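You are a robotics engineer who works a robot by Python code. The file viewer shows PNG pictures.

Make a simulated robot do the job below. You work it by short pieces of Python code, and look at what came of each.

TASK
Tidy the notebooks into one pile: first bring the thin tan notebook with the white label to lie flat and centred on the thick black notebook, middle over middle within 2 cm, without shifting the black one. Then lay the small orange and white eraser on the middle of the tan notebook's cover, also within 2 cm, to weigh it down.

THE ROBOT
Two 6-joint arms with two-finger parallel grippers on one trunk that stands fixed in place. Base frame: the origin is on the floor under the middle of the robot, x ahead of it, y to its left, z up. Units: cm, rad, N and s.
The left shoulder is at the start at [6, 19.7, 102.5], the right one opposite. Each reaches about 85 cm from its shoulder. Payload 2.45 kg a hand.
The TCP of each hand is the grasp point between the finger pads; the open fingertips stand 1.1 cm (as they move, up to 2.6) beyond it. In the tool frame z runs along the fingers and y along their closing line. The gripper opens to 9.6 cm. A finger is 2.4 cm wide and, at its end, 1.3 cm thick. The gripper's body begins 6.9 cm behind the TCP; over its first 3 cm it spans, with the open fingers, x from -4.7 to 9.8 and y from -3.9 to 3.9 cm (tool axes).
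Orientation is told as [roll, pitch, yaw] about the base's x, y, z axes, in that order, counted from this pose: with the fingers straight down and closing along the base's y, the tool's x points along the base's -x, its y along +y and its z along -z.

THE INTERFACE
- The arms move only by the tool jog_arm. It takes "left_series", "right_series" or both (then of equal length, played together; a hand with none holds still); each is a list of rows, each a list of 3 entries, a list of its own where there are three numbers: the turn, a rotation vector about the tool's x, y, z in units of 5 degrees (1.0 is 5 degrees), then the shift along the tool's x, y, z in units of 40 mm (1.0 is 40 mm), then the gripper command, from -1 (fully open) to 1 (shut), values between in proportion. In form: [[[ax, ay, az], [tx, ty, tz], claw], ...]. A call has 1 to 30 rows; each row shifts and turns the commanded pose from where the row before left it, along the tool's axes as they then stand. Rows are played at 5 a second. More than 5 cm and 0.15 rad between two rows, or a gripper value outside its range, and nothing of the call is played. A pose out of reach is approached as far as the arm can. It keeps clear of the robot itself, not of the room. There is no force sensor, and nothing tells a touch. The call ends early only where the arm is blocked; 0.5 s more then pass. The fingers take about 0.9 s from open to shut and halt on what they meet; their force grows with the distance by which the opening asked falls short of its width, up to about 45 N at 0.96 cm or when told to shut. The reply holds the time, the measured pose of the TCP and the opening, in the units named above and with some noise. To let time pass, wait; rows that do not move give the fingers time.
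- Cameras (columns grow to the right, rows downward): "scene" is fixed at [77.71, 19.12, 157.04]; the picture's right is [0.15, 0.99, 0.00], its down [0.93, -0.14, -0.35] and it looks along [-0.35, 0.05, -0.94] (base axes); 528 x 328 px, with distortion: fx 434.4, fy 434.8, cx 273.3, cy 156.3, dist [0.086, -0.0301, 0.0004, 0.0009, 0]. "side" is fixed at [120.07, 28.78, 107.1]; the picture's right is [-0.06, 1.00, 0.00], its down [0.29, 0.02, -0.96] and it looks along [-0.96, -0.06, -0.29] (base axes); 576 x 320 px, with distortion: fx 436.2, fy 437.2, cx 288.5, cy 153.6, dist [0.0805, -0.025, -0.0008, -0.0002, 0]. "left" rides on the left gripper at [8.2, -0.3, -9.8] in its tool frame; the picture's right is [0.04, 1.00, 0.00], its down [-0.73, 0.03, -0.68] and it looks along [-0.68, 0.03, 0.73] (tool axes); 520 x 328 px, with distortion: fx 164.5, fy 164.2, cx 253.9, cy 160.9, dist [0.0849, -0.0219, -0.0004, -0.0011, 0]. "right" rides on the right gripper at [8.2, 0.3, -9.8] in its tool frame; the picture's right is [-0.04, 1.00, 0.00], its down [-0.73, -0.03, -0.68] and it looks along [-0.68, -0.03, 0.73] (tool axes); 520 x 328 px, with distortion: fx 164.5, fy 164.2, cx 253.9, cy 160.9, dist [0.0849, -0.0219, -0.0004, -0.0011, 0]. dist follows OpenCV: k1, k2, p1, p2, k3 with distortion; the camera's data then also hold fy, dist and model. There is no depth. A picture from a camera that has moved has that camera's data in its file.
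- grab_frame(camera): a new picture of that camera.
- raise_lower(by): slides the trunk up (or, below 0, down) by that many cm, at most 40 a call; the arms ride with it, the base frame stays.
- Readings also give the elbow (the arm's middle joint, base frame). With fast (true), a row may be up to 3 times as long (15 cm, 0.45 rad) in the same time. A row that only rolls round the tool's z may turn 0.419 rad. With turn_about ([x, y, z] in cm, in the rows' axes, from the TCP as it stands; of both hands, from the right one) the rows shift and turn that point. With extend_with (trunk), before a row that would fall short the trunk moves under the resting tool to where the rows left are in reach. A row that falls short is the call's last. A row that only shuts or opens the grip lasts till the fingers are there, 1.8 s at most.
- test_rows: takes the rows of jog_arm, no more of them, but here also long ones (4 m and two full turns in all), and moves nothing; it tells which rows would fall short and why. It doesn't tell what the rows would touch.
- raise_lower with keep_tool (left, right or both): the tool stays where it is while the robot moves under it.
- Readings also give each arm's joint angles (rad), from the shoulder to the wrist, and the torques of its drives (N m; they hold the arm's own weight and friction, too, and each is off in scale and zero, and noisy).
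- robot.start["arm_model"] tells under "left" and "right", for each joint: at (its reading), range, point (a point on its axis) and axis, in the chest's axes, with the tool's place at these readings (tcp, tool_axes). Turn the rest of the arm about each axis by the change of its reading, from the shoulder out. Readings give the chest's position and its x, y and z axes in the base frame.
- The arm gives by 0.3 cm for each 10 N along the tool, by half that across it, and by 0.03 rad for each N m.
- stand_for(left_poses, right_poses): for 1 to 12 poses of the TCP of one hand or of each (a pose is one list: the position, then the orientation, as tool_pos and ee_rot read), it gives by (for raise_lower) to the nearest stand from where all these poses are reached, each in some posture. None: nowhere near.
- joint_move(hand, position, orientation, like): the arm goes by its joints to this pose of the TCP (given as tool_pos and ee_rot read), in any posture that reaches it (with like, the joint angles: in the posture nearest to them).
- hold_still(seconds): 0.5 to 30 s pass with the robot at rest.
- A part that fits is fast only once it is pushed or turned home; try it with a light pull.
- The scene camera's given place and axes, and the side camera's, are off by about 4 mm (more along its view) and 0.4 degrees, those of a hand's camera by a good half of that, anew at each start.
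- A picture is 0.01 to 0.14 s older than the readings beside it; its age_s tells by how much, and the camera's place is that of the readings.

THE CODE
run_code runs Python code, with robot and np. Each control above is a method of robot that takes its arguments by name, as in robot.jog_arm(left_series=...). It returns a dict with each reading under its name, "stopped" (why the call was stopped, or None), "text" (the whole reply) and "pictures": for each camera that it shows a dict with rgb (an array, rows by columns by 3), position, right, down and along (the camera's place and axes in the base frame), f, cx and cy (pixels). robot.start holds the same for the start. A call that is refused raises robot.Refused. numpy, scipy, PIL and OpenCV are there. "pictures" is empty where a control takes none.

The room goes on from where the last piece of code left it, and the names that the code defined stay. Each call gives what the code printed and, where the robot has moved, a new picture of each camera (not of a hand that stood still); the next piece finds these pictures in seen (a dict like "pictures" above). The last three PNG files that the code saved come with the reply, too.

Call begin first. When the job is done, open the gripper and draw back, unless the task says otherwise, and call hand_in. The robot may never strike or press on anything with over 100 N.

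Request:
begin()

```text
The code runs in /workdir/runs/start0.
t: 0.0
left_tool_pos: [39.51, 36.08, 104.14]
left_ee_rot: [0.0, -0.001, 0.0]
left_finger_gap: 9.6
left_joint angles: [0.213, 0.07, 0.0, 1.799, -0.365, 1.216, -0.094]
left_joint torques: [-3.3, -9.29, 0.48, -6.19, 0.03, 0.07, 0.05]
left_elbow: [11.84, 32.14, 133.2]
right_tool_pos: [43.64, 4.1, 104.95]
right_ee_rot: [0.001, 0.001, 0.0]
right_finger_gap: 9.58
right_joint angles: [-0.688, 0.602, 0.0, 1.464, -0.278, 1.312, 0.791]
right_joint torques: [-4.59, -13.87, -1.3, -6.47, 0.01, -0.19, 0.05]
right_elbow: [22.97, -15.39, 131.37]
trunk travel left (down, up): [-50.0, 9.0]
chest position: [0.01, -0.05, 102.38]
chest axes: [[1.0, 0.0004, -0.0005], [-0.0004, 1.0, 0.0], [0.0005, 0.0, 1.0]]
at 0 s; pictures: scene, right, left, side
```

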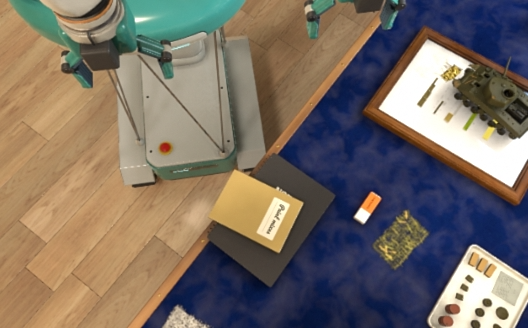

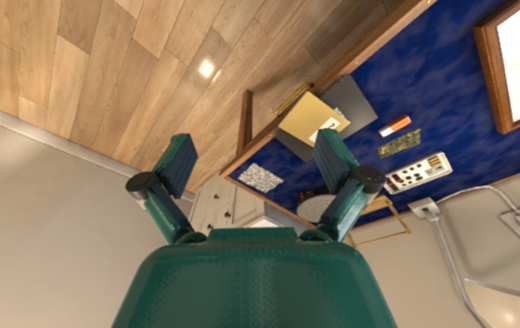

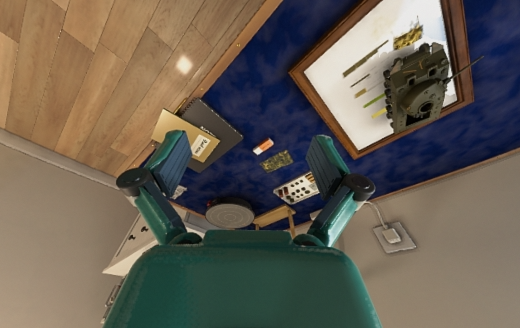

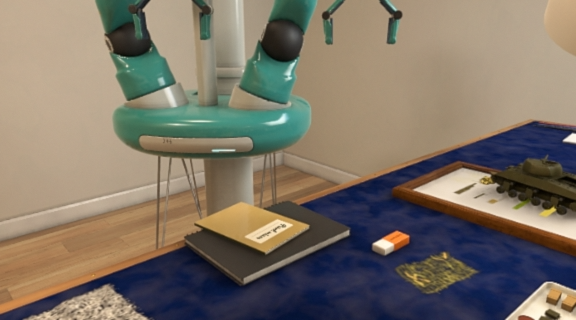

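```python
from PIL import Image
import cv2
S=robot.start
print(S.keys())
P=S['pictures']
for k,v in P.items():
    print(k,{a:(b if a!='rgb' else b.shape) for a,b in v.items()})
def crop(p,box,name,s=5):
    im=Image.fromarray(p['rgb']).crop(box)
    im=im.resize((im.width*s,im.height*s),Image.BICUBIC); im.save(name)
crop(P['scene'],(190,130,410,300),'a.png',5)
crop(P['side'],(170,180,430,300),'b.png',5)
print(S['arm_model'])
```

```text
dict_keys(['stopped', 'text', 't', 'left_tool_pos', 'left_ee_rot', 'left_finger_gap', 'left_joint angles', 'left_joint torques', 'left_elbow', 'right_tool_pos', 'right_ee_rot', 'right_finger_gap', 'right_joint angles', 'right_joint torques', 'right_elbow', 'trunk travel left (down, up)', 'chest position', 'chest axes', 'pictures', 'arm_model'])
scene {'position': array([ 77.71,  19.12, 157.04]), 'right': array([0.1491, 0.9888, 0.    ]), 'down': array([ 0.9266, -0.1397, -0.349 ]), 'along': array([-0.3451,  0.052 , -0.9371]), 'f': 434.4, 'cx': 273.3, 'cy': 156.3, 'fy': 434.8, 'dist': array([ 0.086 , -0.0301,  0.0004,  0.0009,  0.    ]), 'model': 'radial', 'age_s': 0.046, 'rgb': (328, 528, 3)}
right {'position': array([ 35.4 ,   4.45, 114.81]), 'right': array([0.0394, 0.9992, 0.0015]), 'down': array([ 0.7344, -0.03  ,  0.6781]), 'along': array([ 0.6776, -0.0257, -0.7349]), 'f': 164.5, 'cx': 253.9, 'cy': 160.9, 'fy': 164.2, 'dist': array([ 0.0849, -0.0219, -0.0004, -0.0011,  0.    ]), 'model': 'radial', 'age_s': 0.034, 'rgb': (328, 520, 3)}
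left {'position': array([ 31.37,  35.96, 113.94]), 'right': array([-0.0398,  0.9992, -0.0021]), 'down': array([0.7332, 0.0307, 0.6793]), 'along': array([ 0.6788,  0.0255, -0.7338]), 'f': 164.5, 'cx': 253.9, 'cy': 160.9, 'fy': 164.2, 'dist': array([ 0.0849, -0.0219, -0.0004, -0.0011,  0.    ]), 'model': 'radial', 'age_s': 0.021, 'rgb': (328, 520, 3)}
side {'position': array([120.07,  28.78, 107.1 ]), 'right': array([-0.0616,  0.9981,  0.    ]), 'down': array([ 0.2854,  0.0176, -0.9582]), 'along': array([-0.9564, -0.059 , -0.286 ]), 'f': 436.2, 'cx': 288.5, 'cy': 153.6, 'fy': 437.2, 'dist': array([ 0.0805, -0.025 , -0.0008, -0.0002,  0.    ]), 'model': 'radial', 'age_s': 0.045, 'rgb': (320, 576, 3)}
{'left': {'at': [0.21276, 0.07016, 0.0, 1.79926, -0.36442, 1.21597, -0.09477], 'range': [[-2.25147, 2.25147], [-1.46608, 2.05949], [0.0, 0.0], [0.03491, 2.56563], [-2.86234, 2.86234], [-2.00713, 2.00713], [-3.00197, 3.00197]], 'point': [[5.96, 14.29, -14.7], [5.95, 19.72, 0.15], [6.63, 23.29, 9.51], [11.69, 32.25, 30.87], [21.23, 34.43, 30.83], [39.36, 36.15, 24.14], [39.37, 36.14, 17.14]], 'axis': [[-0.0005, 0.3429, 0.9394], [-0.211, 0.9182, -0.3352], [0.0, 0.0, 0.0], [-0.211, 0.9182, -0.3352], [-0.9344, -0.0887, 0.3451], [-0.0948, 0.9955, -0.0008], [-0.0025, 0.0006, 1.0]], 'slides': [False, False, False, False, False, False, False], 'tcp': [39.41, 36.14, 1.98], 'tool_axes': [[-1.0, -0.0002, -0.0025], [-0.0002, 1.0, -0.0006], [0.0025, -0.0006, -1.0]]}, 'right': {'at': [-0.68766, 0.60231, 0.0, 1.46451, -0.27733, 1.31231, 0.79081], 'range': [[-2.25147, 2.25147], [-1.46608, 2.05949], [0.0, 0.0], [0.03491, 2.56563], [-2.86234, 2.86234], [-2.00713, 2.00713], [-3.00197, 3.00197]], 'point': [[5.96, -14.3, -14.7], [5.95, -19.72, 0.15], [10.34, -19.17, 9.17], [22.85, -15.44, 28.95], [30.36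, -9.23, 29.92], [43.54, 4.1, 24.97], [43.54, 4.1, 17.97]], 'axis': [[0.0005, 0.3429, -0.9394], [-0.6348, 0.7259, 0.2647], [0.0, 0.0, 0.0], [-0.6348, 0.7259, 0.2647], [0.6798, 0.6876, -0.2553], [-0.7111, 0.7031, 0.0], [0.0003, 0.0003, -1.0]], 'slides': [False, False, False, False, False, False, False], 'tcp': [43.55, 4.11, 2.81], 'tool_axes': [[-1.0, -0.0004, -0.0003], [-0.0004, 1.0, 0.0003], [0.0003, 0.0003, -1.0]]}}
at 0 s; pictures: a.png, b.png
```

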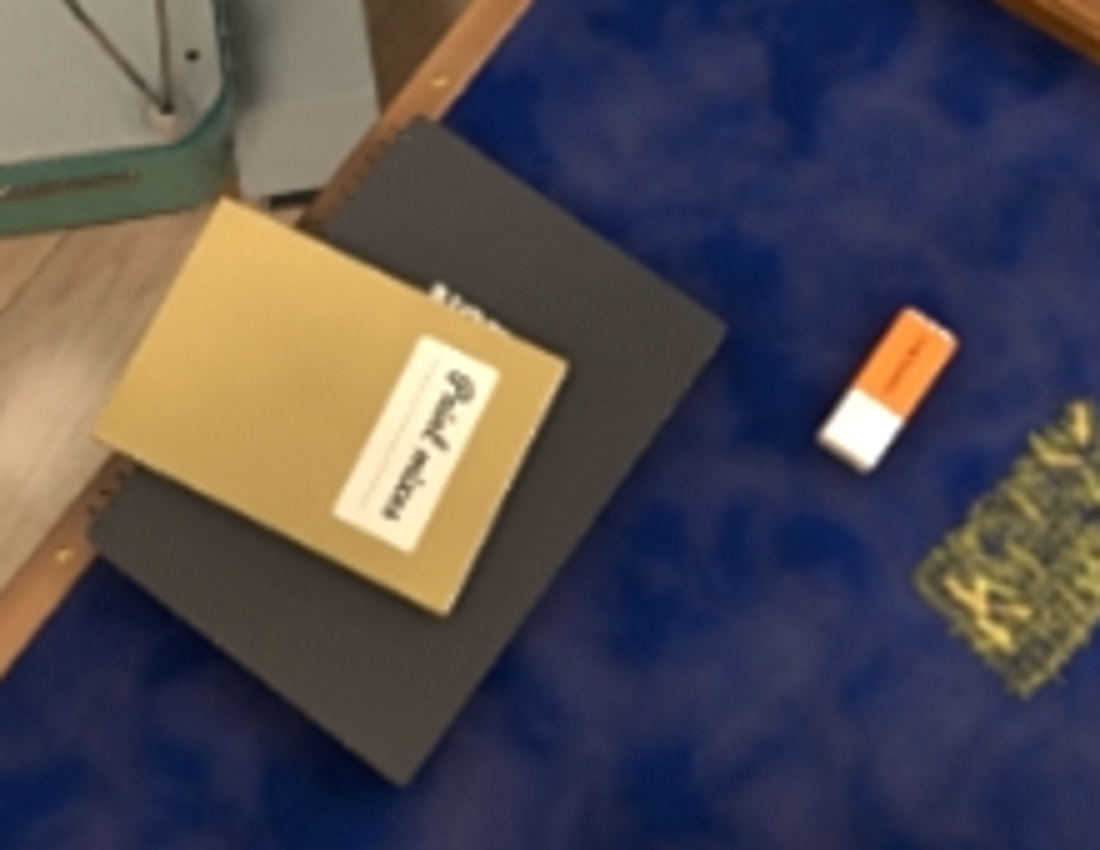

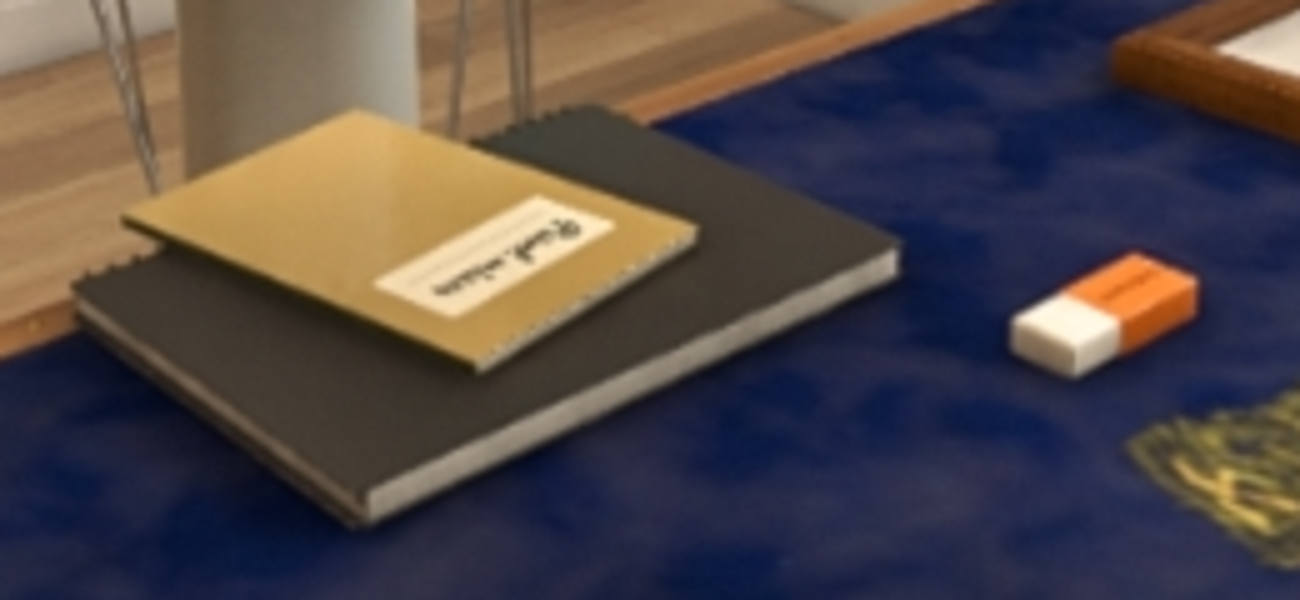

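```python
def ray(p,uv):
    K=np.array([[p['f'],0,p['cx']],[0,p['fy'],p['cy']],[0,0,1]])
    x,y=cv2.undistortPoints(np.array([[uv]],float),K,np.array(p['dist']))[0,0]
    d=x*np.array(p['right'])+y*np.array(p['down'])+np.array(p['along'])
    return np.array(p['position']),d/np.linalg.norm(d)
def proj(p,X):
    X=np.atleast_2d(X)-p['position']
    Rm=np.array([p['right'],p['down'],p['along']])
    K=np.array([[p['f'],0,p['cx']],[0,p['fy'],p['cy']],[0,0,1]])
    return cv2.projectPoints((X@Rm.T).astype(float),np.zeros(3),np.zeros(3),K,np.array(p['dist']))[0][:,0]
def tri(rs):
    A=np.zeros((3,3));b=np.zeros(3)
    for o,d in rs:
        M=np.eye(3)-np.outer(d,d);A+=M;b+=M@o
    X=np.linalg.solve(A,b)
    return X,[np.linalg.norm(np.cross(X-o,d)) for o,d in rs]
def onz(p,uv,z):
    o,d=ray(p,uv);return o+d*(z-o[2])/d[2]
def un(uv,box,s): return (box[0]+(uv[0]+.5)/s-.5,box[1]+(uv[1]+.5)/s-.5)
np.set_printoptions(precision=2,suppress=True)
pts={'A':((224,197),(357,109)),'B':((568,362),(697,228)),'C':((446,615),(477,364)),'D':((94,436),(122,216)),
'E':((425,117),(600,106)),'F':((727,326),(902,243)),'G':((402,787),(366,492)),'H':((86,535),(72,290)),
'e1':((908,306),(1138,252)),'e2':((959,338),(1199,279)),'e3':((868,470),(1077,345)),'e4':((818,436),(1010,320))}
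X={}
for k,(a,b) in pts.items():
    X[k],e=tri([ray(P['scene'],un(a,(190,130),5)),ray(P['side'],un(b,(170,180),5))]);print(k,X[k],np.array(e))
for s in ['AB','BC','CD','DA','EF','FG','GH','HE']: 
    d=X[s[1]]-X[s[0]];print(s,np.linalg.norm(d),np.degrees(np.arctan2(d[1],d[0])))
print(np.mean([X[k] for k in 'ABCD'],0),np.mean([X[k] for k in 'EFGH'],0))
print(tri([ray(P['scene'],un((64,554),(190,130),5)),ray(P['side'],un((36,325),(170,180),5))]))
```

```text
A [49.73 15.9  77.17] [0.2 0.2]
B [58.17 27.96 77.05] [0.19 0.19]
C [66.7  22.02 76.94] [0.24 0.24]
D [58.28  9.96 77.03] [0.15 0.15]
E [47.35 24.22 76.48] [0.27 0.27]
F [57.53 34.31 76.42] [0.22 0.22]
G [72.23 19.71 76.4 ] [0.38 0.38]
H [61.71  9.28 76.24] [0.21 0.21]
e1 [57.79 41.38 76.48] [0.32 0.32]
e2 [59.29 42.96 76.41] [0.27 0.27]
e3 [63.74 38.56 76.46] [0.41 0.41]
e4 [62.19 36.95 76.36] [0.34 0.34]
AB 14.724755796564155 55.016355758575095
BC 10.397131793224203 -34.87430797631198
CD 14.703827158379218 -124.92305157724672
DA 10.413052381818757 145.23968905367914
EF 14.331780500208046 44.75182588861653
FG 20.719712555324122 -44.81500368375389
GH 14.805774184464687 -135.25163795750782
HE 20.7219461669308 133.87628931704455
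[58.22 18.96 77.05] [59.71 21.88 76.39]
(array([62.1 ,  8.27, 75.27]), [np.float64(0.191473988283211), np.float64(0.19147398828321674)])
at 0 s; pictures: none, as the robot has not moved
```

```python
from scipy.spatial.transform import Rotation as Rot, Slerp
R0=np.diag([-1.,1,-1])
def Rof(rpy): return Rot.from_euler('xyz',rpy).as_matrix()@R0
st={'r':S}
grip={'left':-1,'right':-1}
def pose(h): 
    r=st['r'];return np.array(r[h+'_tool_pos'],float),Rof(r[h+'_ee_rot'])
cmd={h:pose(h) for h in ('left','right')}
def rows_to(p0,Ra,p1,Rb,g,step=2.5,astep=0.1,nmin=1):
    rv=Rot.from_matrix(Ra.T@Rb).as_rotvec()
    n=int(max(nmin,np.ceil(np.linalg.norm(p1-p0)/step),np.ceil(np.linalg.norm(rv)/astep)))
    rows=[];Rc=Ra.copy()
    for i in range(n):
        d=Rc.T@((p1-p0)/n)
        rows.append([list(map(float,rv/n/np.radians(5))),list(map(float,d/4)),float(g)])
        Rc=Rc@Rot.from_rotvec(rv/n).as_matrix()
    return rows
def show(r,h):
    print('t',r['t'],'stopped',r['stopped'],h,r[h+'_tool_pos'],r[h+'_ee_rot'],'gap',r[h+'_finger_gap'],'tq',r[h+'_joint torques'])
def move(h,p,rpy,g=None,step=2.5,astep=0.1,test=False,frommeas=False):
    if g is None: g=grip[h]
    p0,Ra=pose(h) if frommeas else cmd[h]
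    p=np.array(p,float);Rb=Rof(rpy)
    rows=rows_to(p0,Ra,p,Rb,g,step,astep)
    if test: 
        print(robot.test_rows(**{h+'_series':rows[:30]})['text']);return
    for i in range(0,len(rows),30):
        r=robot.jog_arm(**{h+'_series':rows[i:i+30]});st['r']=r
        if r['stopped']: 
            print(r['text']);cmd[h]=pose(h);grip[h]=g;return r
    cmd[h]=(p,Rb);grip[h]=g;show(r,h);return r
move('right',[51,8.5,88],[0,0,np.radians(55)],test=True)
r=move('right',[51,8.5,88],[0,0,np.radians(55)])
print(r['text'])
```

```text
every row is in reach
t 3.1 stopped None right [50.89, 8.59, 88.15] [-0.002, 0.004, 0.961] gap 9.58 tq [-6.71, -18.94, -1.36, -6.26, 0.13, -0.14, -0.02]
t: 3.1
left_tool_pos: [39.48, 36.09, 104.11]
left_ee_rot: [0.0, -0.001, 0.0]
left_finger_gap: 9.6
left_joint angles: [0.213, 0.07, 0.0, 1.799, -0.365, 1.215, -0.094]
left_joint torques: [-3.3, -9.34, 0.15, -6.2, 0.04, 0.04, 0.04]
left_elbow: [11.84, 32.14, 133.2]
right_tool_pos: [50.89, 8.59, 88.15]
right_ee_rot: [-0.002, 0.004, 0.961]
right_finger_gap: 9.58
right_joint angles: [-0.579, 1.016, 0.0, 1.302, -0.34, 1.049, -0.176]
right_joint torques: [-6.71, -18.94, -1.36, -6.26, 0.13, -0.14, -0.02]
right_elbow: [31.44, -8.9, 121.79]
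right joints allow a turn about the tool's z of: [3.142, -2.793]
trunk travel left (down, up): [-50.0, 9.0]
chest position: [-0.0, -0.05, 102.38]
chest axes: [[1.0, 0.0003, -0.0005], [-0.0003, 1.0, -0.0001], [0.0005, 0.0001, 1.0]]
at 3 s; pictures: scene, right, side
```

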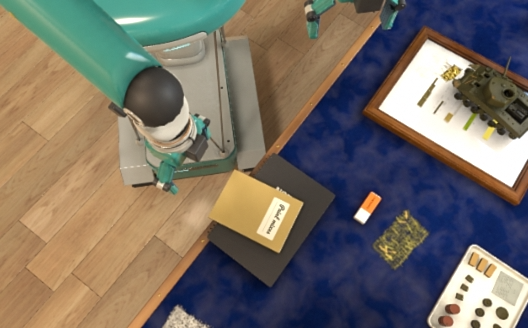

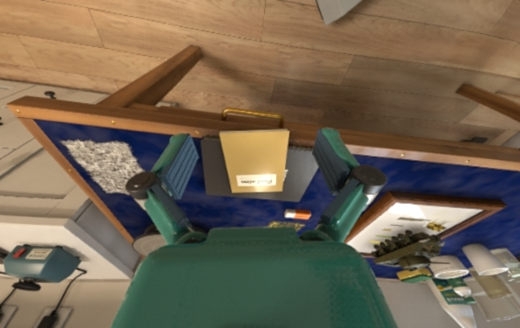

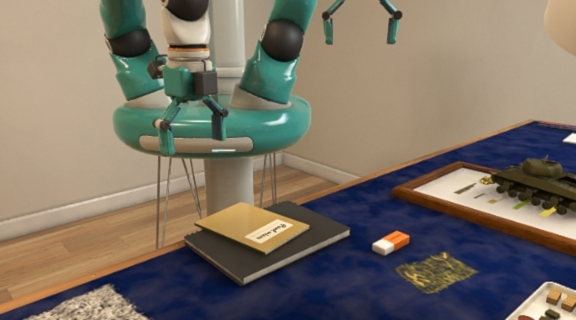

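```python
P1=dict(seen)
r=move('right',[51.5,9.4,82],[0,0,np.radians(55)])
P2={c:robot.grab_frame(camera=c)['pictures'][c] for c in ['scene','side','right']}
r2=st['r']
r=move('right',[51.5,9.4,82],[0,0,np.radians(55)],g=0.0)
r=robot.hold_still(seconds=0.6);st['r']=r;show(r,'right')
P3={c:robot.grab_frame(camera=c)['pictures'][c] for c in ['scene','side','right']}
r3=r
crop(P2['side'],(140,140,300,260),'a.png',7)
crop(P3['side'],(140,140,300,260),'b.png',7)
crop(P3['right'],(150,90,370,250),'c.png',5)
```

```text
t 4.2 stopped None right [51.54, 9.35, 82.15] [-0.001, 0.006, 0.958] gap 9.58 tq [-6.01, -19.84, -1.85, -5.46, 0.0, -0.36, 0.02]
t 5.0 stopped None right [51.5, 9.28, 82.2] [0.001, 0.006, 0.958] gap 4.8 tq [-6.72, -19.54, -1.48, -5.77, 0.05, -0.3, 0.07]
t 5.6 stopped None right [51.5, 9.28, 82.21] [-0.001, 0.006, 0.958] gap 4.8 tq [-6.37, -19.56, -1.6, -5.83, 0.07, -0.3, 0.03]
at 6 s; pictures: scene, right, side, a.png, b.png, c.png
```

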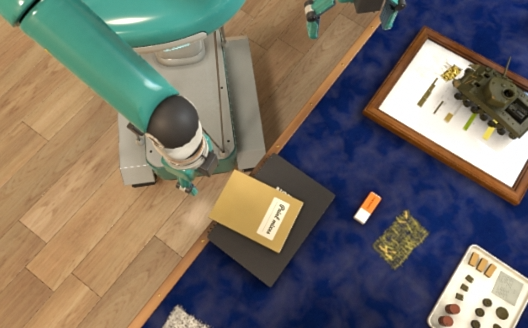

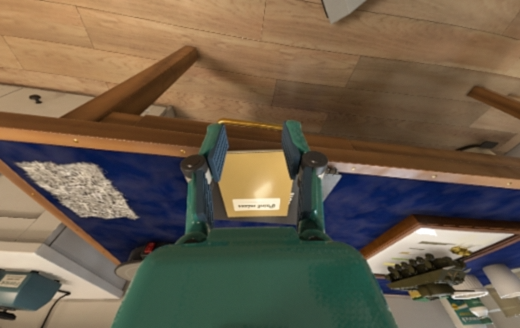

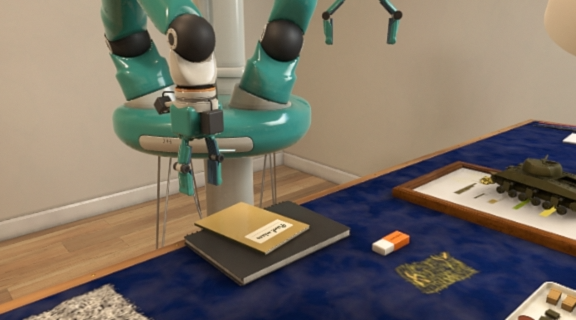

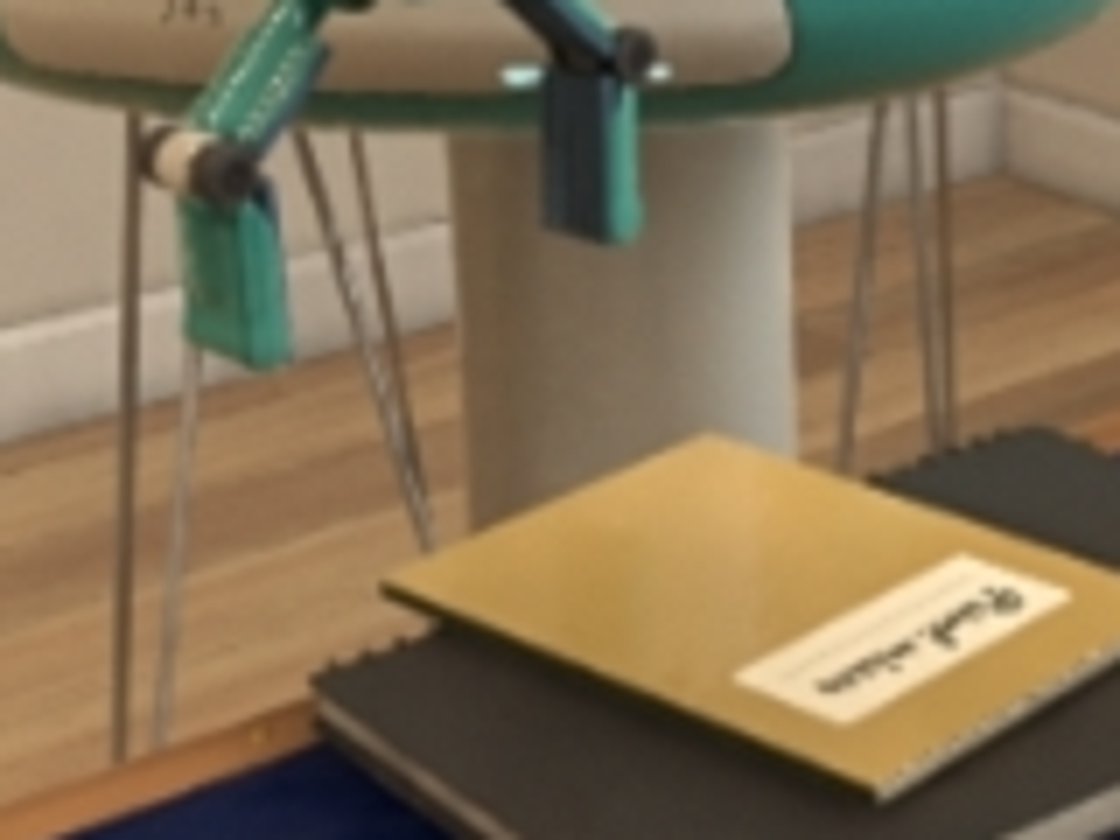

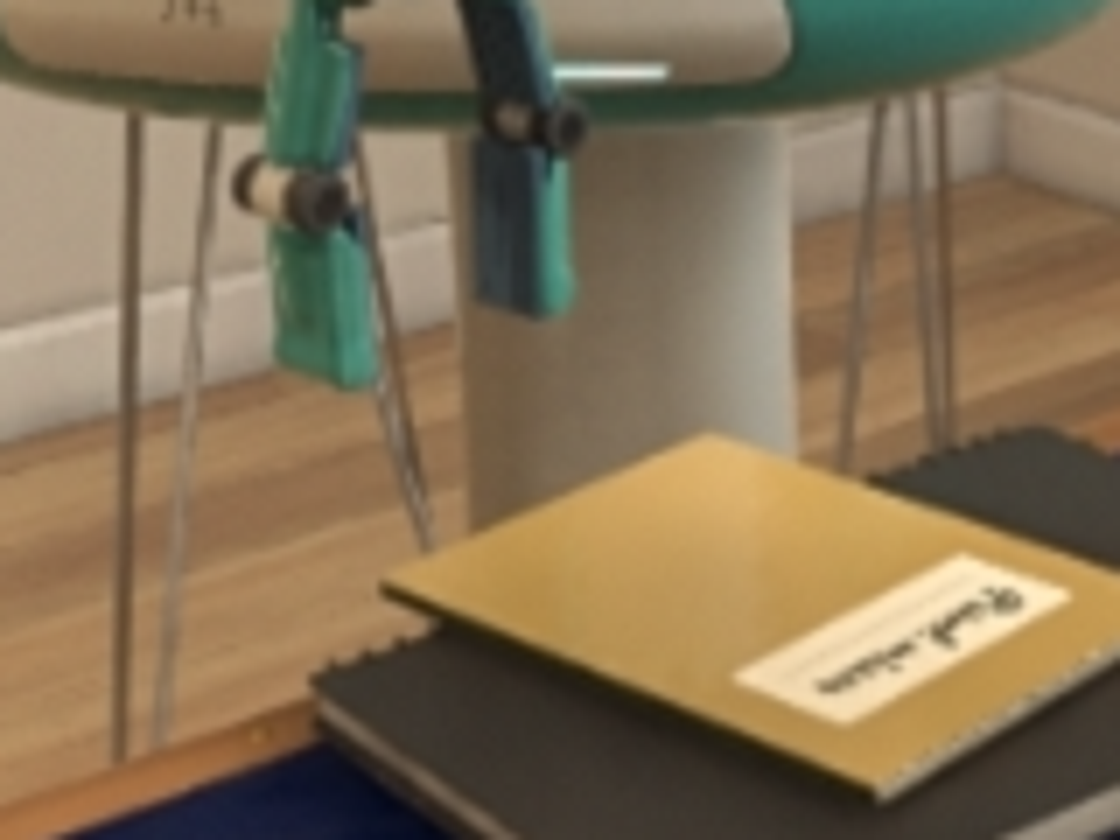

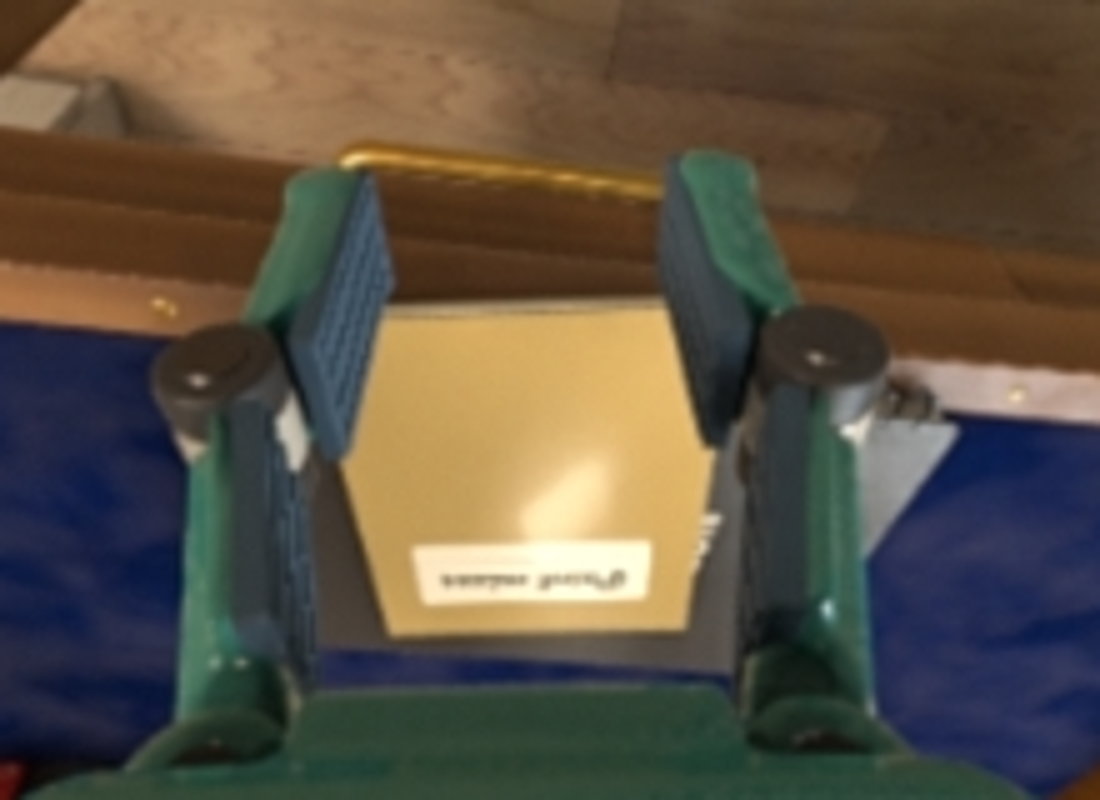

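```python
def tip_pts(r,h,dz):
    p=np.array(r[h+'_tool_pos']);R=Rof(r[h+'_ee_rot']);g=r[h+'_finger_gap']/2
    return np.array([p+R@np.array([x,s*(g+y),dz]) for s in(-1,1) for x,y in((1.2,0),(-1.2,0),(-1.2,1.3),(1.2,1.3))])
def overlay(p,box,s,polys,name):
    im=np.array(Image.fromarray(p['rgb']).crop(box).resize(((box[2]-box[0])*s,(box[3]-box[1])*s),Image.BICUBIC)).copy()
    for poly,col in polys:
        uv=(proj(p,np.array(poly))-np.array(box[:2])+.5)*s-.5
        if len(uv)==1: cv2.drawMarker(im,tuple(map(int,np.round(uv[0]))),col,cv2.MARKER_CROSS,16,1)
        else: cv2.polylines(im,[np.round(uv).astype(np.int32)],True,col,1,cv2.LINE_AA)
    Image.fromarray(im).save(name)
T=[X[k] for k in 'ABCD'];B=[X[k] for k in 'EFGH']
t=tip_pts(r2,'right',1.1)
overlay(P2['side'],(140,140,300,260),7,[(t[:4],(255,0,0)),(t[4:],(255,0,0)),(T,(255,0,0)),(B,(0,255,0))],'a.png')
t=tip_pts(r3,'right',2.3)
overlay(P3['side'],(140,140,300,260),7,[(t[:4],(255,0,0)),(t[4:],(255,0,0))],'b.png')
t=tip_pts(r2,'right',1.1)
overlay(P2['right'],(160,115,360,235),6,[(t[:4],(255,0,0)),(t[4:],(255,0,0)),(T,(255,0,0)),(B,(0,255,0))],'c.png')
```

```text
at 6 s; pictures: a.png, b.png, c.png
```

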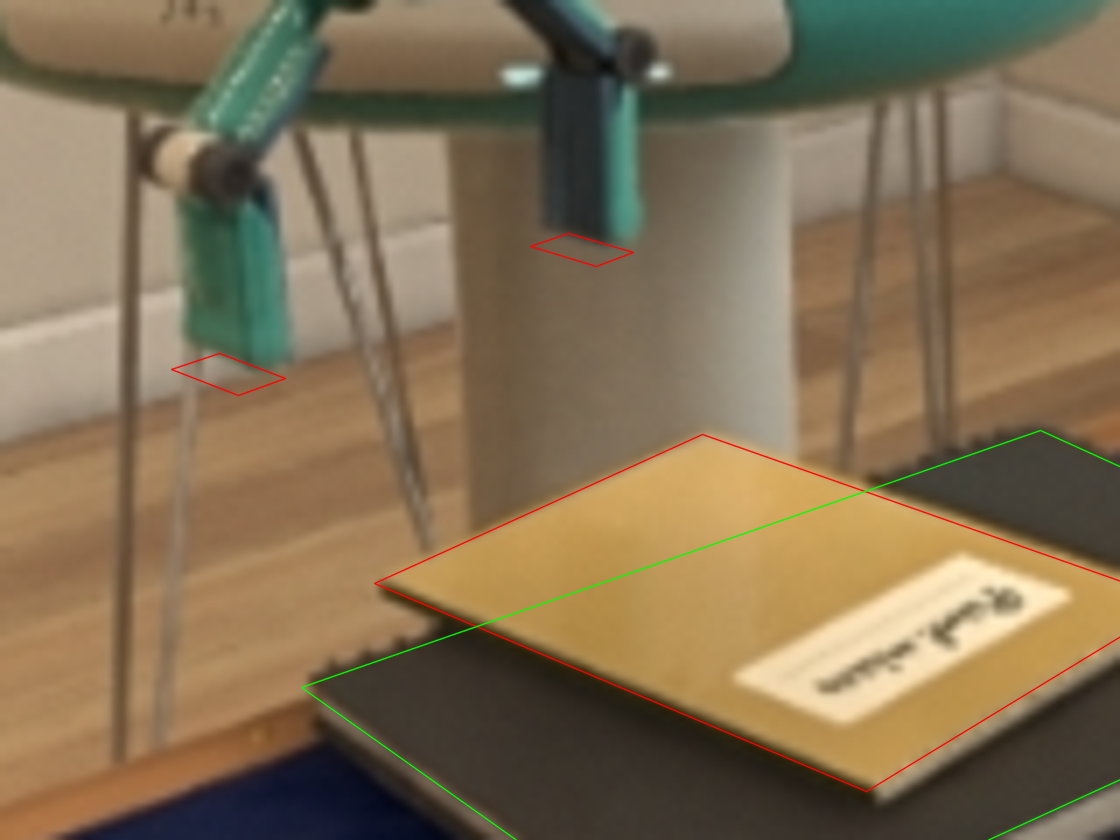

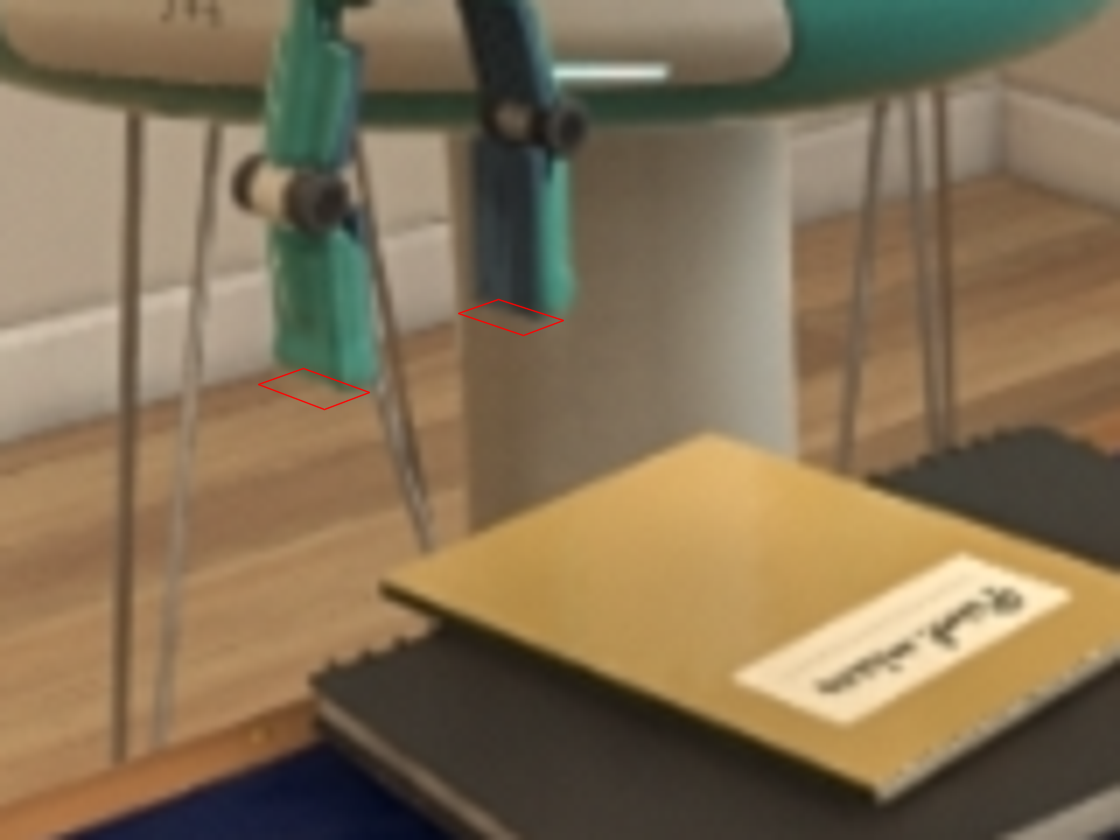

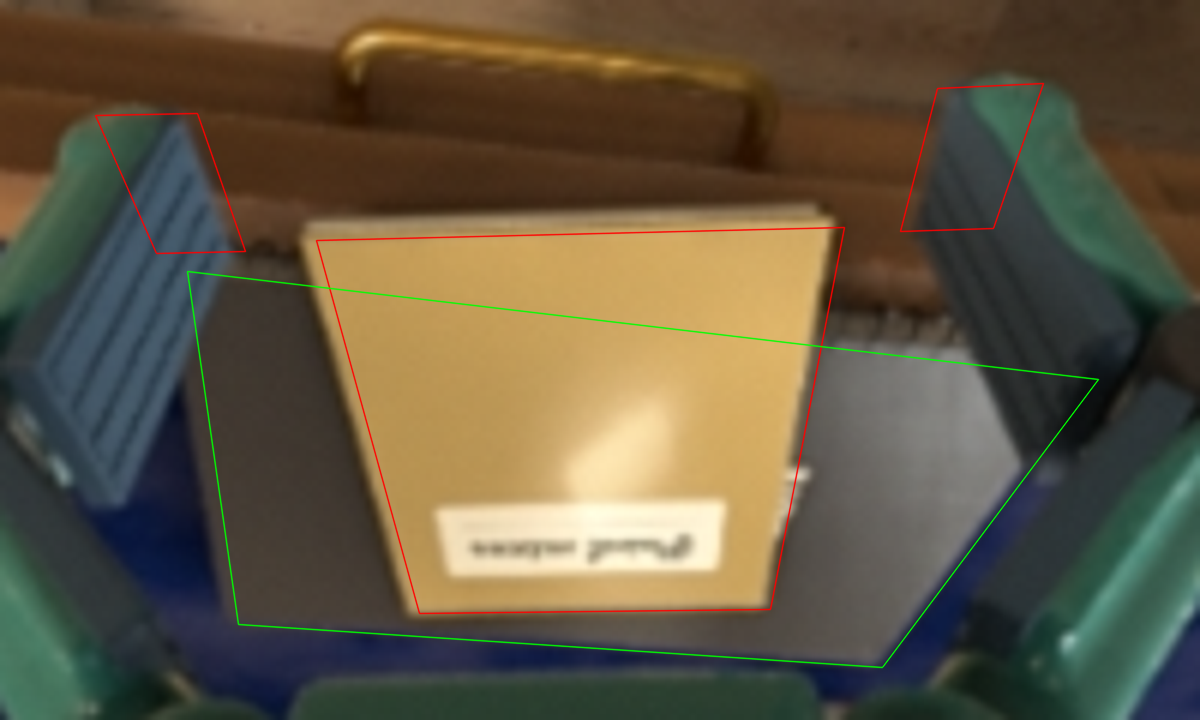

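```python
def uvec(a): return np.array([np.cos(np.radians(a)),np.sin(np.radians(a))])
M=((X['A']+X['D'])/2)[:2]+np.array([0.15,-0.1])
q=M-2.3*uvec(55)
move('right',[*q,80.5],[0,0,np.radians(55)],step=1)
r=move('right',[*q,78.4],[0,0,np.radians(55)],step=0.5)
def grab(cs=('scene','side','right')): return {c:robot.grab_frame(camera=c)['pictures'][c] for c in cs}
P4=grab();r4=r
crop(P4['side'],(160,170,300,270),'a.png',8)
crop(P4['scene'],(170,130,350,300),'b.png',5)
crop(P4['right'],(160,95,360,235),'c.png',6)
```

```text
t 6.4 stopped None right [52.69, 10.58, 80.9] [0.001, 0.007, 0.959] gap 4.8 tq [-6.33, -19.69, -2.09, -5.77, 0.01, -0.26, 0.08]
t 7.6 stopped None right [52.63, 10.63, 79.53] [0.0, 0.005, 0.958] gap 4.8 tq [-6.42, -19.95, -1.42, -5.91, 0.07, -0.13, -0.01]
at 8 s; pictures: scene, right, side, a.png, b.png, c.png
```

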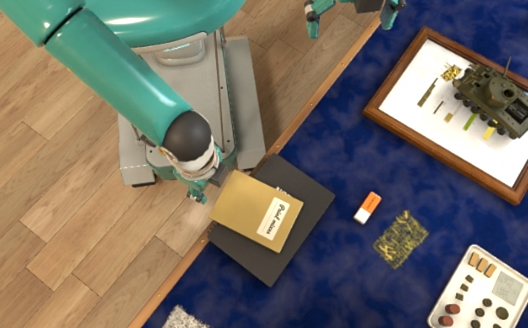

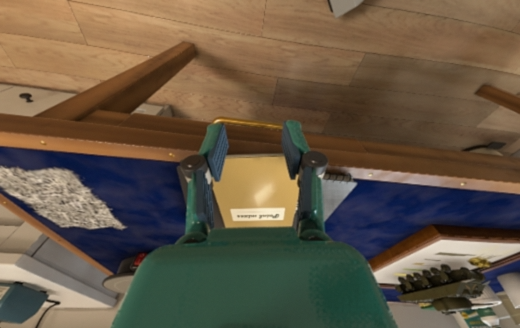

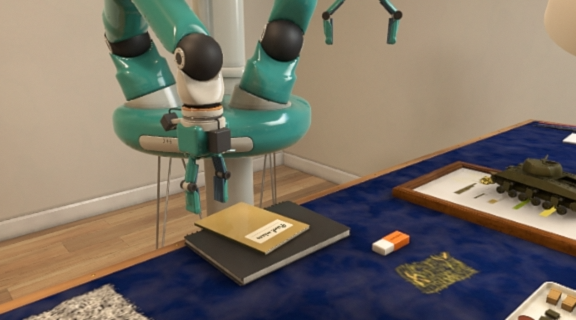

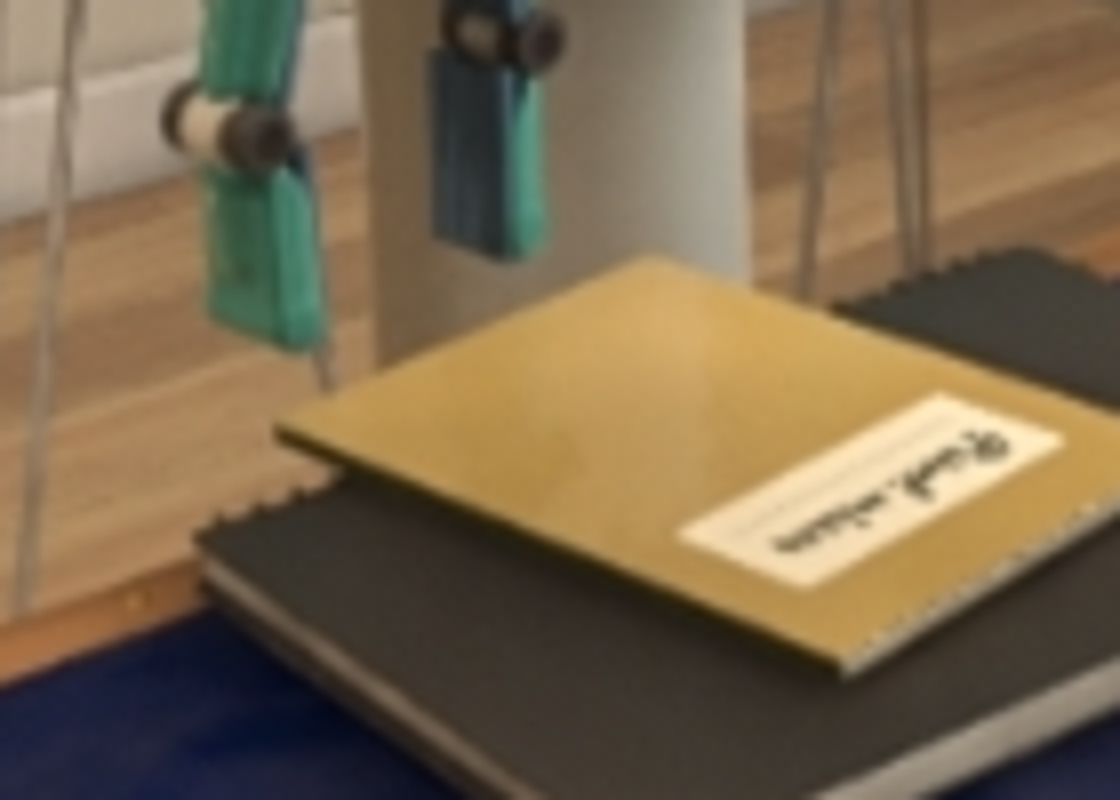

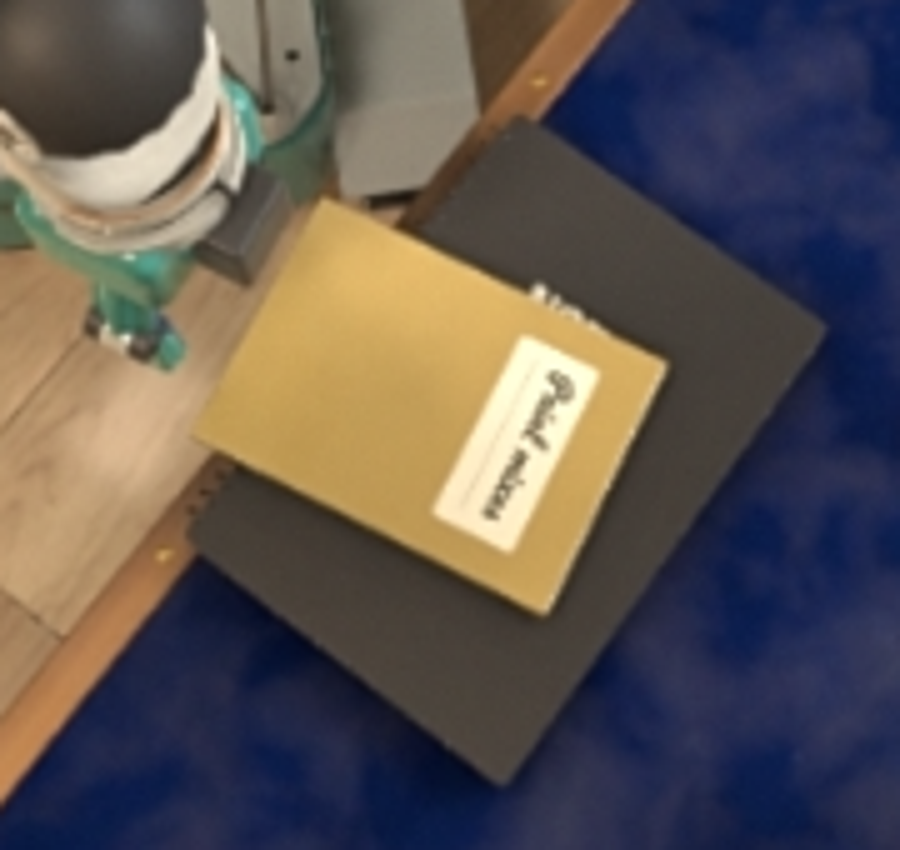

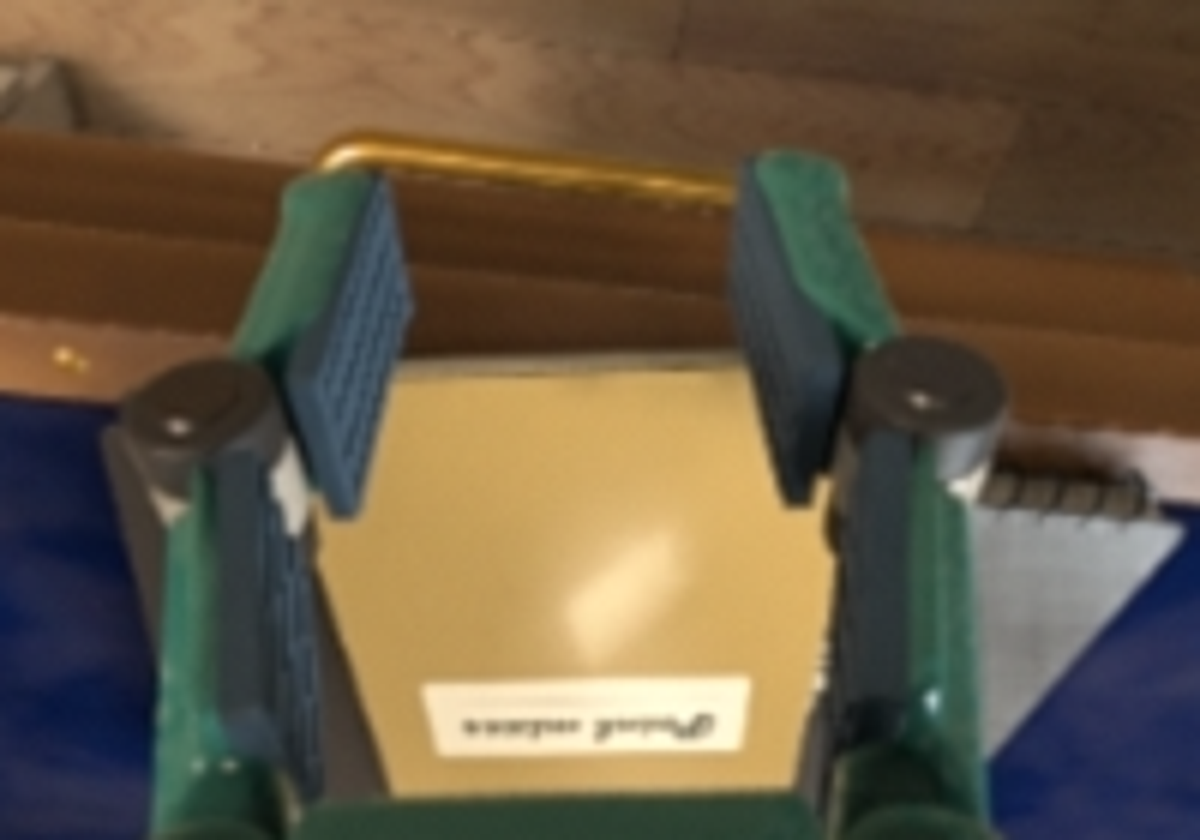

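```python
print(r['text'])
r=robot.hold_still(seconds=1.0);st['r']=r;print(r['text'])
print(cmd['right'][0])
```

```text
t: 7.6
left_tool_pos: [39.5, 36.09, 104.11]
left_ee_rot: [0.0, -0.001, 0.0]
left_finger_gap: 9.6
left_joint angles: [0.213, 0.07, 0.0, 1.799, -0.365, 1.215, -0.096]
left_joint torques: [-3.19, -9.24, 0.32, -6.18, 0.03, 0.08, 0.07]
left_elbow: [11.84, 32.14, 133.2]
right_tool_pos: [52.63, 10.63, 79.53]
right_ee_rot: [0.0, 0.005, 0.958]
right_finger_gap: 4.8
right_joint angles: [-0.546, 1.236, 0.0, 1.171, -0.368, 0.962, -0.166]
right_joint torques: [-6.42, -19.95, -1.42, -5.91, 0.07, -0.13, -0.01]
right_elbow: [34.32, -6.39, 115.52]
right hand out of reach, approached as far as the arm can: row 5 (row 5: the arm would meet the robot's body; short by 0.3 cm and 0.0 rad)
right joints allow a turn about the tool's z of: [3.142, -2.793]
trunk travel left (down, up): [-50.0, 9.0]
chest position: [0.02, -0.05, 102.38]
chest axes: [[1.0, 0.0002, -0.0006], [-0.0002, 1.0, 0.0], [0.0006, 0.0, 1.0]]
t: 8.6
left_tool_pos: [39.5, 36.09, 104.11]
left_ee_rot: [0.0, -0.001, 0.0]
left_finger_gap: 9.6
left_joint angles: [0.213, 0.07, 0.0, 1.799, -0.365, 1.215, -0.094]
left_joint torques: [-3.25, -9.06, 0.4, -6.2, 0.03, 0.05, 0.07]
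left_elbow: [11.84, 32.14, 133.2]
right_tool_pos: [52.62, 10.63, 79.54]
right_ee_rot: [0.0, 0.005, 0.958]
right_finger_gap: 4.8
right_joint angles: [-0.546, 1.234, 0.0, 1.171, -0.368, 0.962, -0.166]
right_joint torques: [-6.41, -20.28, -1.9, -5.88, 0.08, -0.23, 0.05]
right_elbow: [34.32, -6.39, 115.52]
trunk travel left (down, up): [-50.0, 9.0]
chest position: [0.01, -0.05, 102.38]
chest axes: [[1.0, 0.0001, -0.0006], [-0.0001, 1.0, 0.0], [0.0006, 0.0, 1.0]]
[52.84 10.94 78.4 ]
at 9 s; pictures: scene, side
```

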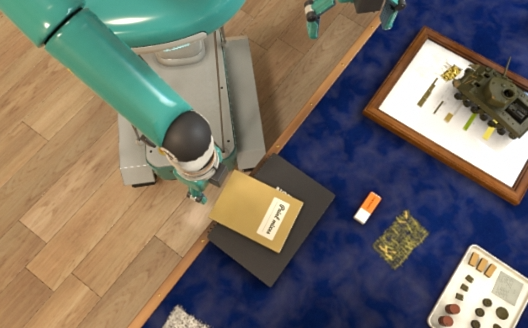

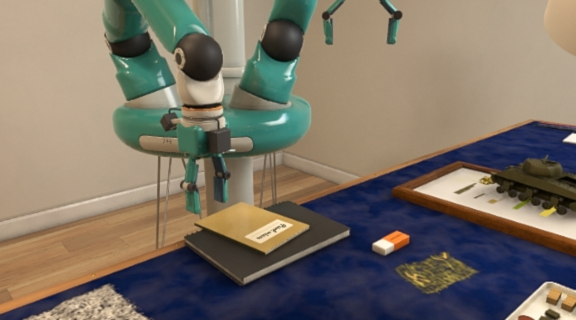

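```python
def show(r,h):
    print('t',r['t'],'stopped',r['stopped'],h,r[h+'_tool_pos'],r[h+'_ee_rot'],'gap',r[h+'_finger_gap'],'tq',r[h+'_joint torques'])
    for l in r['text'].split('\n'):
        if 'reach' in l or 'short' in l or 'block' in l: print('  !!',l)
r=move('right',[52.6,10.6,93],[0,0,np.radians(55)],frommeas=True)
r=robot.raise_lower(by=-10);st['r']=r;print(r['text'])
for h in cmd: cmd[h]=pose(h)
move('right',[*q,77.5],[0,0,np.radians(55)],test=True)
```

```text
t 10.3 stopped None right [52.43, 10.74, 91.54] [0.004, -0.004, 0.958] gap 4.8 tq [-6.13, -19.11, -1.23, -6.84, 0.07, -0.17, -0.01]
  !! right hand out of reach, approached as far as the arm can: row 6 (row 6: the arm would meet the robot's body; short by 1.4 cm and 0.0 rad)
t: 12.1
left_tool_pos: [39.53, 36.14, 94.21]
left_ee_rot: [0.0, -0.001, 0.0]
left_finger_gap: 9.6
left_joint angles: [0.213, 0.07, 0.0, 1.799, -0.365, 1.215, -0.096]
left_joint torques: [-2.89, -8.52, 0.42, -6.0, -0.09, -0.04, 0.08]
left_elbow: [11.59, 32.2, 123.21]
right_tool_pos: [52.5, 10.65, 81.71]
right_ee_rot: [0.002, -0.004, 0.958]
right_finger_gap: 4.8
right_joint angles: [-0.607, 1.058, 0.0, 1.105, -0.302, 1.197, -0.209]
right_joint torques: [-5.12, -18.69, -1.65, -5.35, -0.04, -0.36, 0.01]
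right_elbow: [31.35, -7.48, 111.29]
trunk travel left (down, up): [-40.0, 19.0]
chest position: [0.14, -0.07, 92.4]
chest axes: [[1.0, 0.0, -0.0005], [0.0, 1.0, 0.0], [0.0005, 0.0, 1.0]]
right hand would fall short: row 1, 2 (row 1: the arm would meet the robot's body; short by 2.1 cm and 0.0 rad; no clear posture reaches the last pose from here; it does with the tool turned by [0.262, 0.052, 0.0] rad about the base axes; with extend_with the robot looks for a place from which the rows are in reach)
at 12 s; pictures: scene, right, left, side
```

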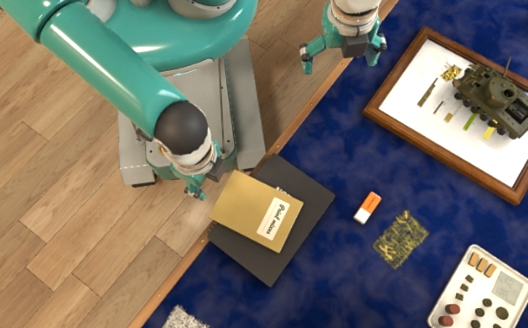

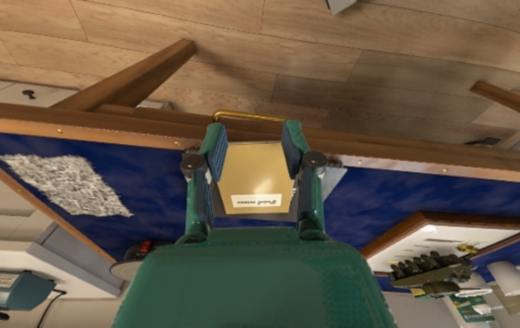

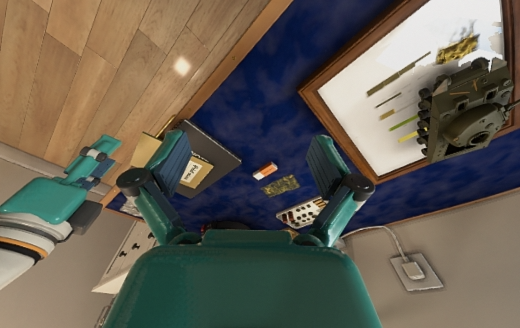

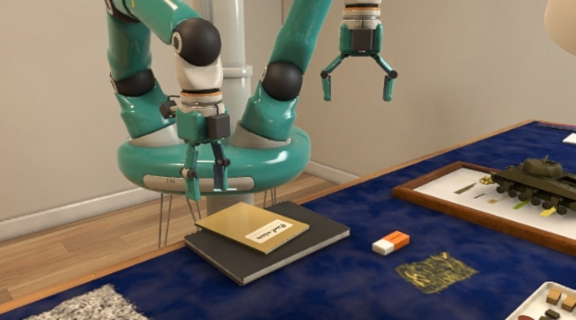

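```python
for p in [[52.5,10.65,84],[52.5,10.65,79],[52.5,5,81.7],[55,14,81.7],[40,-20,95]]:
    print(p);move('right',p,[0,0,np.radians(55)],test=True)
print(robot.stand_for(left_poses=[[52.8,11,78,0,0,0.96],[54.5,15.5,78,0,0,0.78],[60.7,40,77,0,0,-0.78],[59.7,22,79,0,0,-0.78]])['text'])
print(robot.stand_for(right_poses=[[52.8,11,78,0,0,0.96],[54.5,15.5,78,0,0,0.78]])['text'])
```

```text
[52.5, 10.65, 84]
right hand would fall short: row 1 (row 1: the arm would meet the robot's body; short by 2.3 cm and 0.0 rad; the last pose is in reach with the trunk moved by 5.0 cm; with extend_with the robot looks for a place from which the rows are in reach)
[52.5, 10.65, 79]
every row is in reach
[52.5, 5, 81.7]
every row is in reach
[55, 14, 81.7]
right hand would fall short: row 1, 2 (row 1: the arm would meet the robot's body; short by 2.1 cm and 0.0 rad; no clear posture reaches the last pose from here; it does with the tool turned by [0.209, -0.157, 0.0] rad about the base axes; with extend_with the robot looks for a place from which the rows are in reach)
[40, -20, 95]
every row is in reach
by: None
by: None
at 12 s; pictures: scene, side
```

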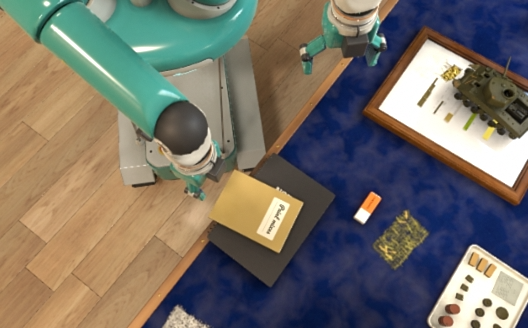

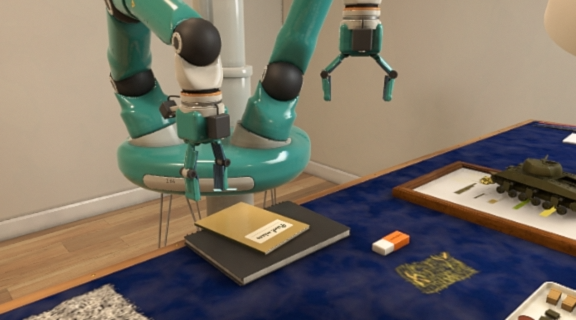

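```python
r=move('right',[49,3,85],[0,0,np.radians(50)],frommeas=True)
r=move('right',[38,-24,95],[0,0,0],frommeas=True,step=3.5)
for ps in [[52.8,11,78,0,0,0.96],[54.5,15.5,78,0,0,0.78],[60.7,40,77,0,0,-0.78],[59.7,22,79,0,0,-0.78]]:
    print(ps,robot.stand_for(left_poses=[ps])['text'])
move('left',[52,10,88],[0,0,0.96],test=True,frommeas=True)
```

```text
t 13.3 stopped None right [49.03, 2.82, 84.8] [-0.007, -0.005, 0.878] gap 4.8 tq [-5.68, -16.33, -1.55, -6.58, 0.06, -0.12, 0.08]
t 15.6 stopped None right [37.97, -24.01, 95.31] [0.001, 0.007, -0.003] gap 4.8 tq [-3.18, -7.57, -1.67, -6.73, -0.06, -0.11, 0.08]
[52.8, 11, 78, 0, 0, 0.96] by: 0.0
[54.5, 15.5, 78, 0, 0, 0.78] by: 0.0
[60.7, 40, 77, 0, 0, -0.78] by: 0.0
[59.7, 22, 79, 0, 0, -0.78] by: 10.0
every row is in reach
at 16 s; pictures: scene, right, side
```

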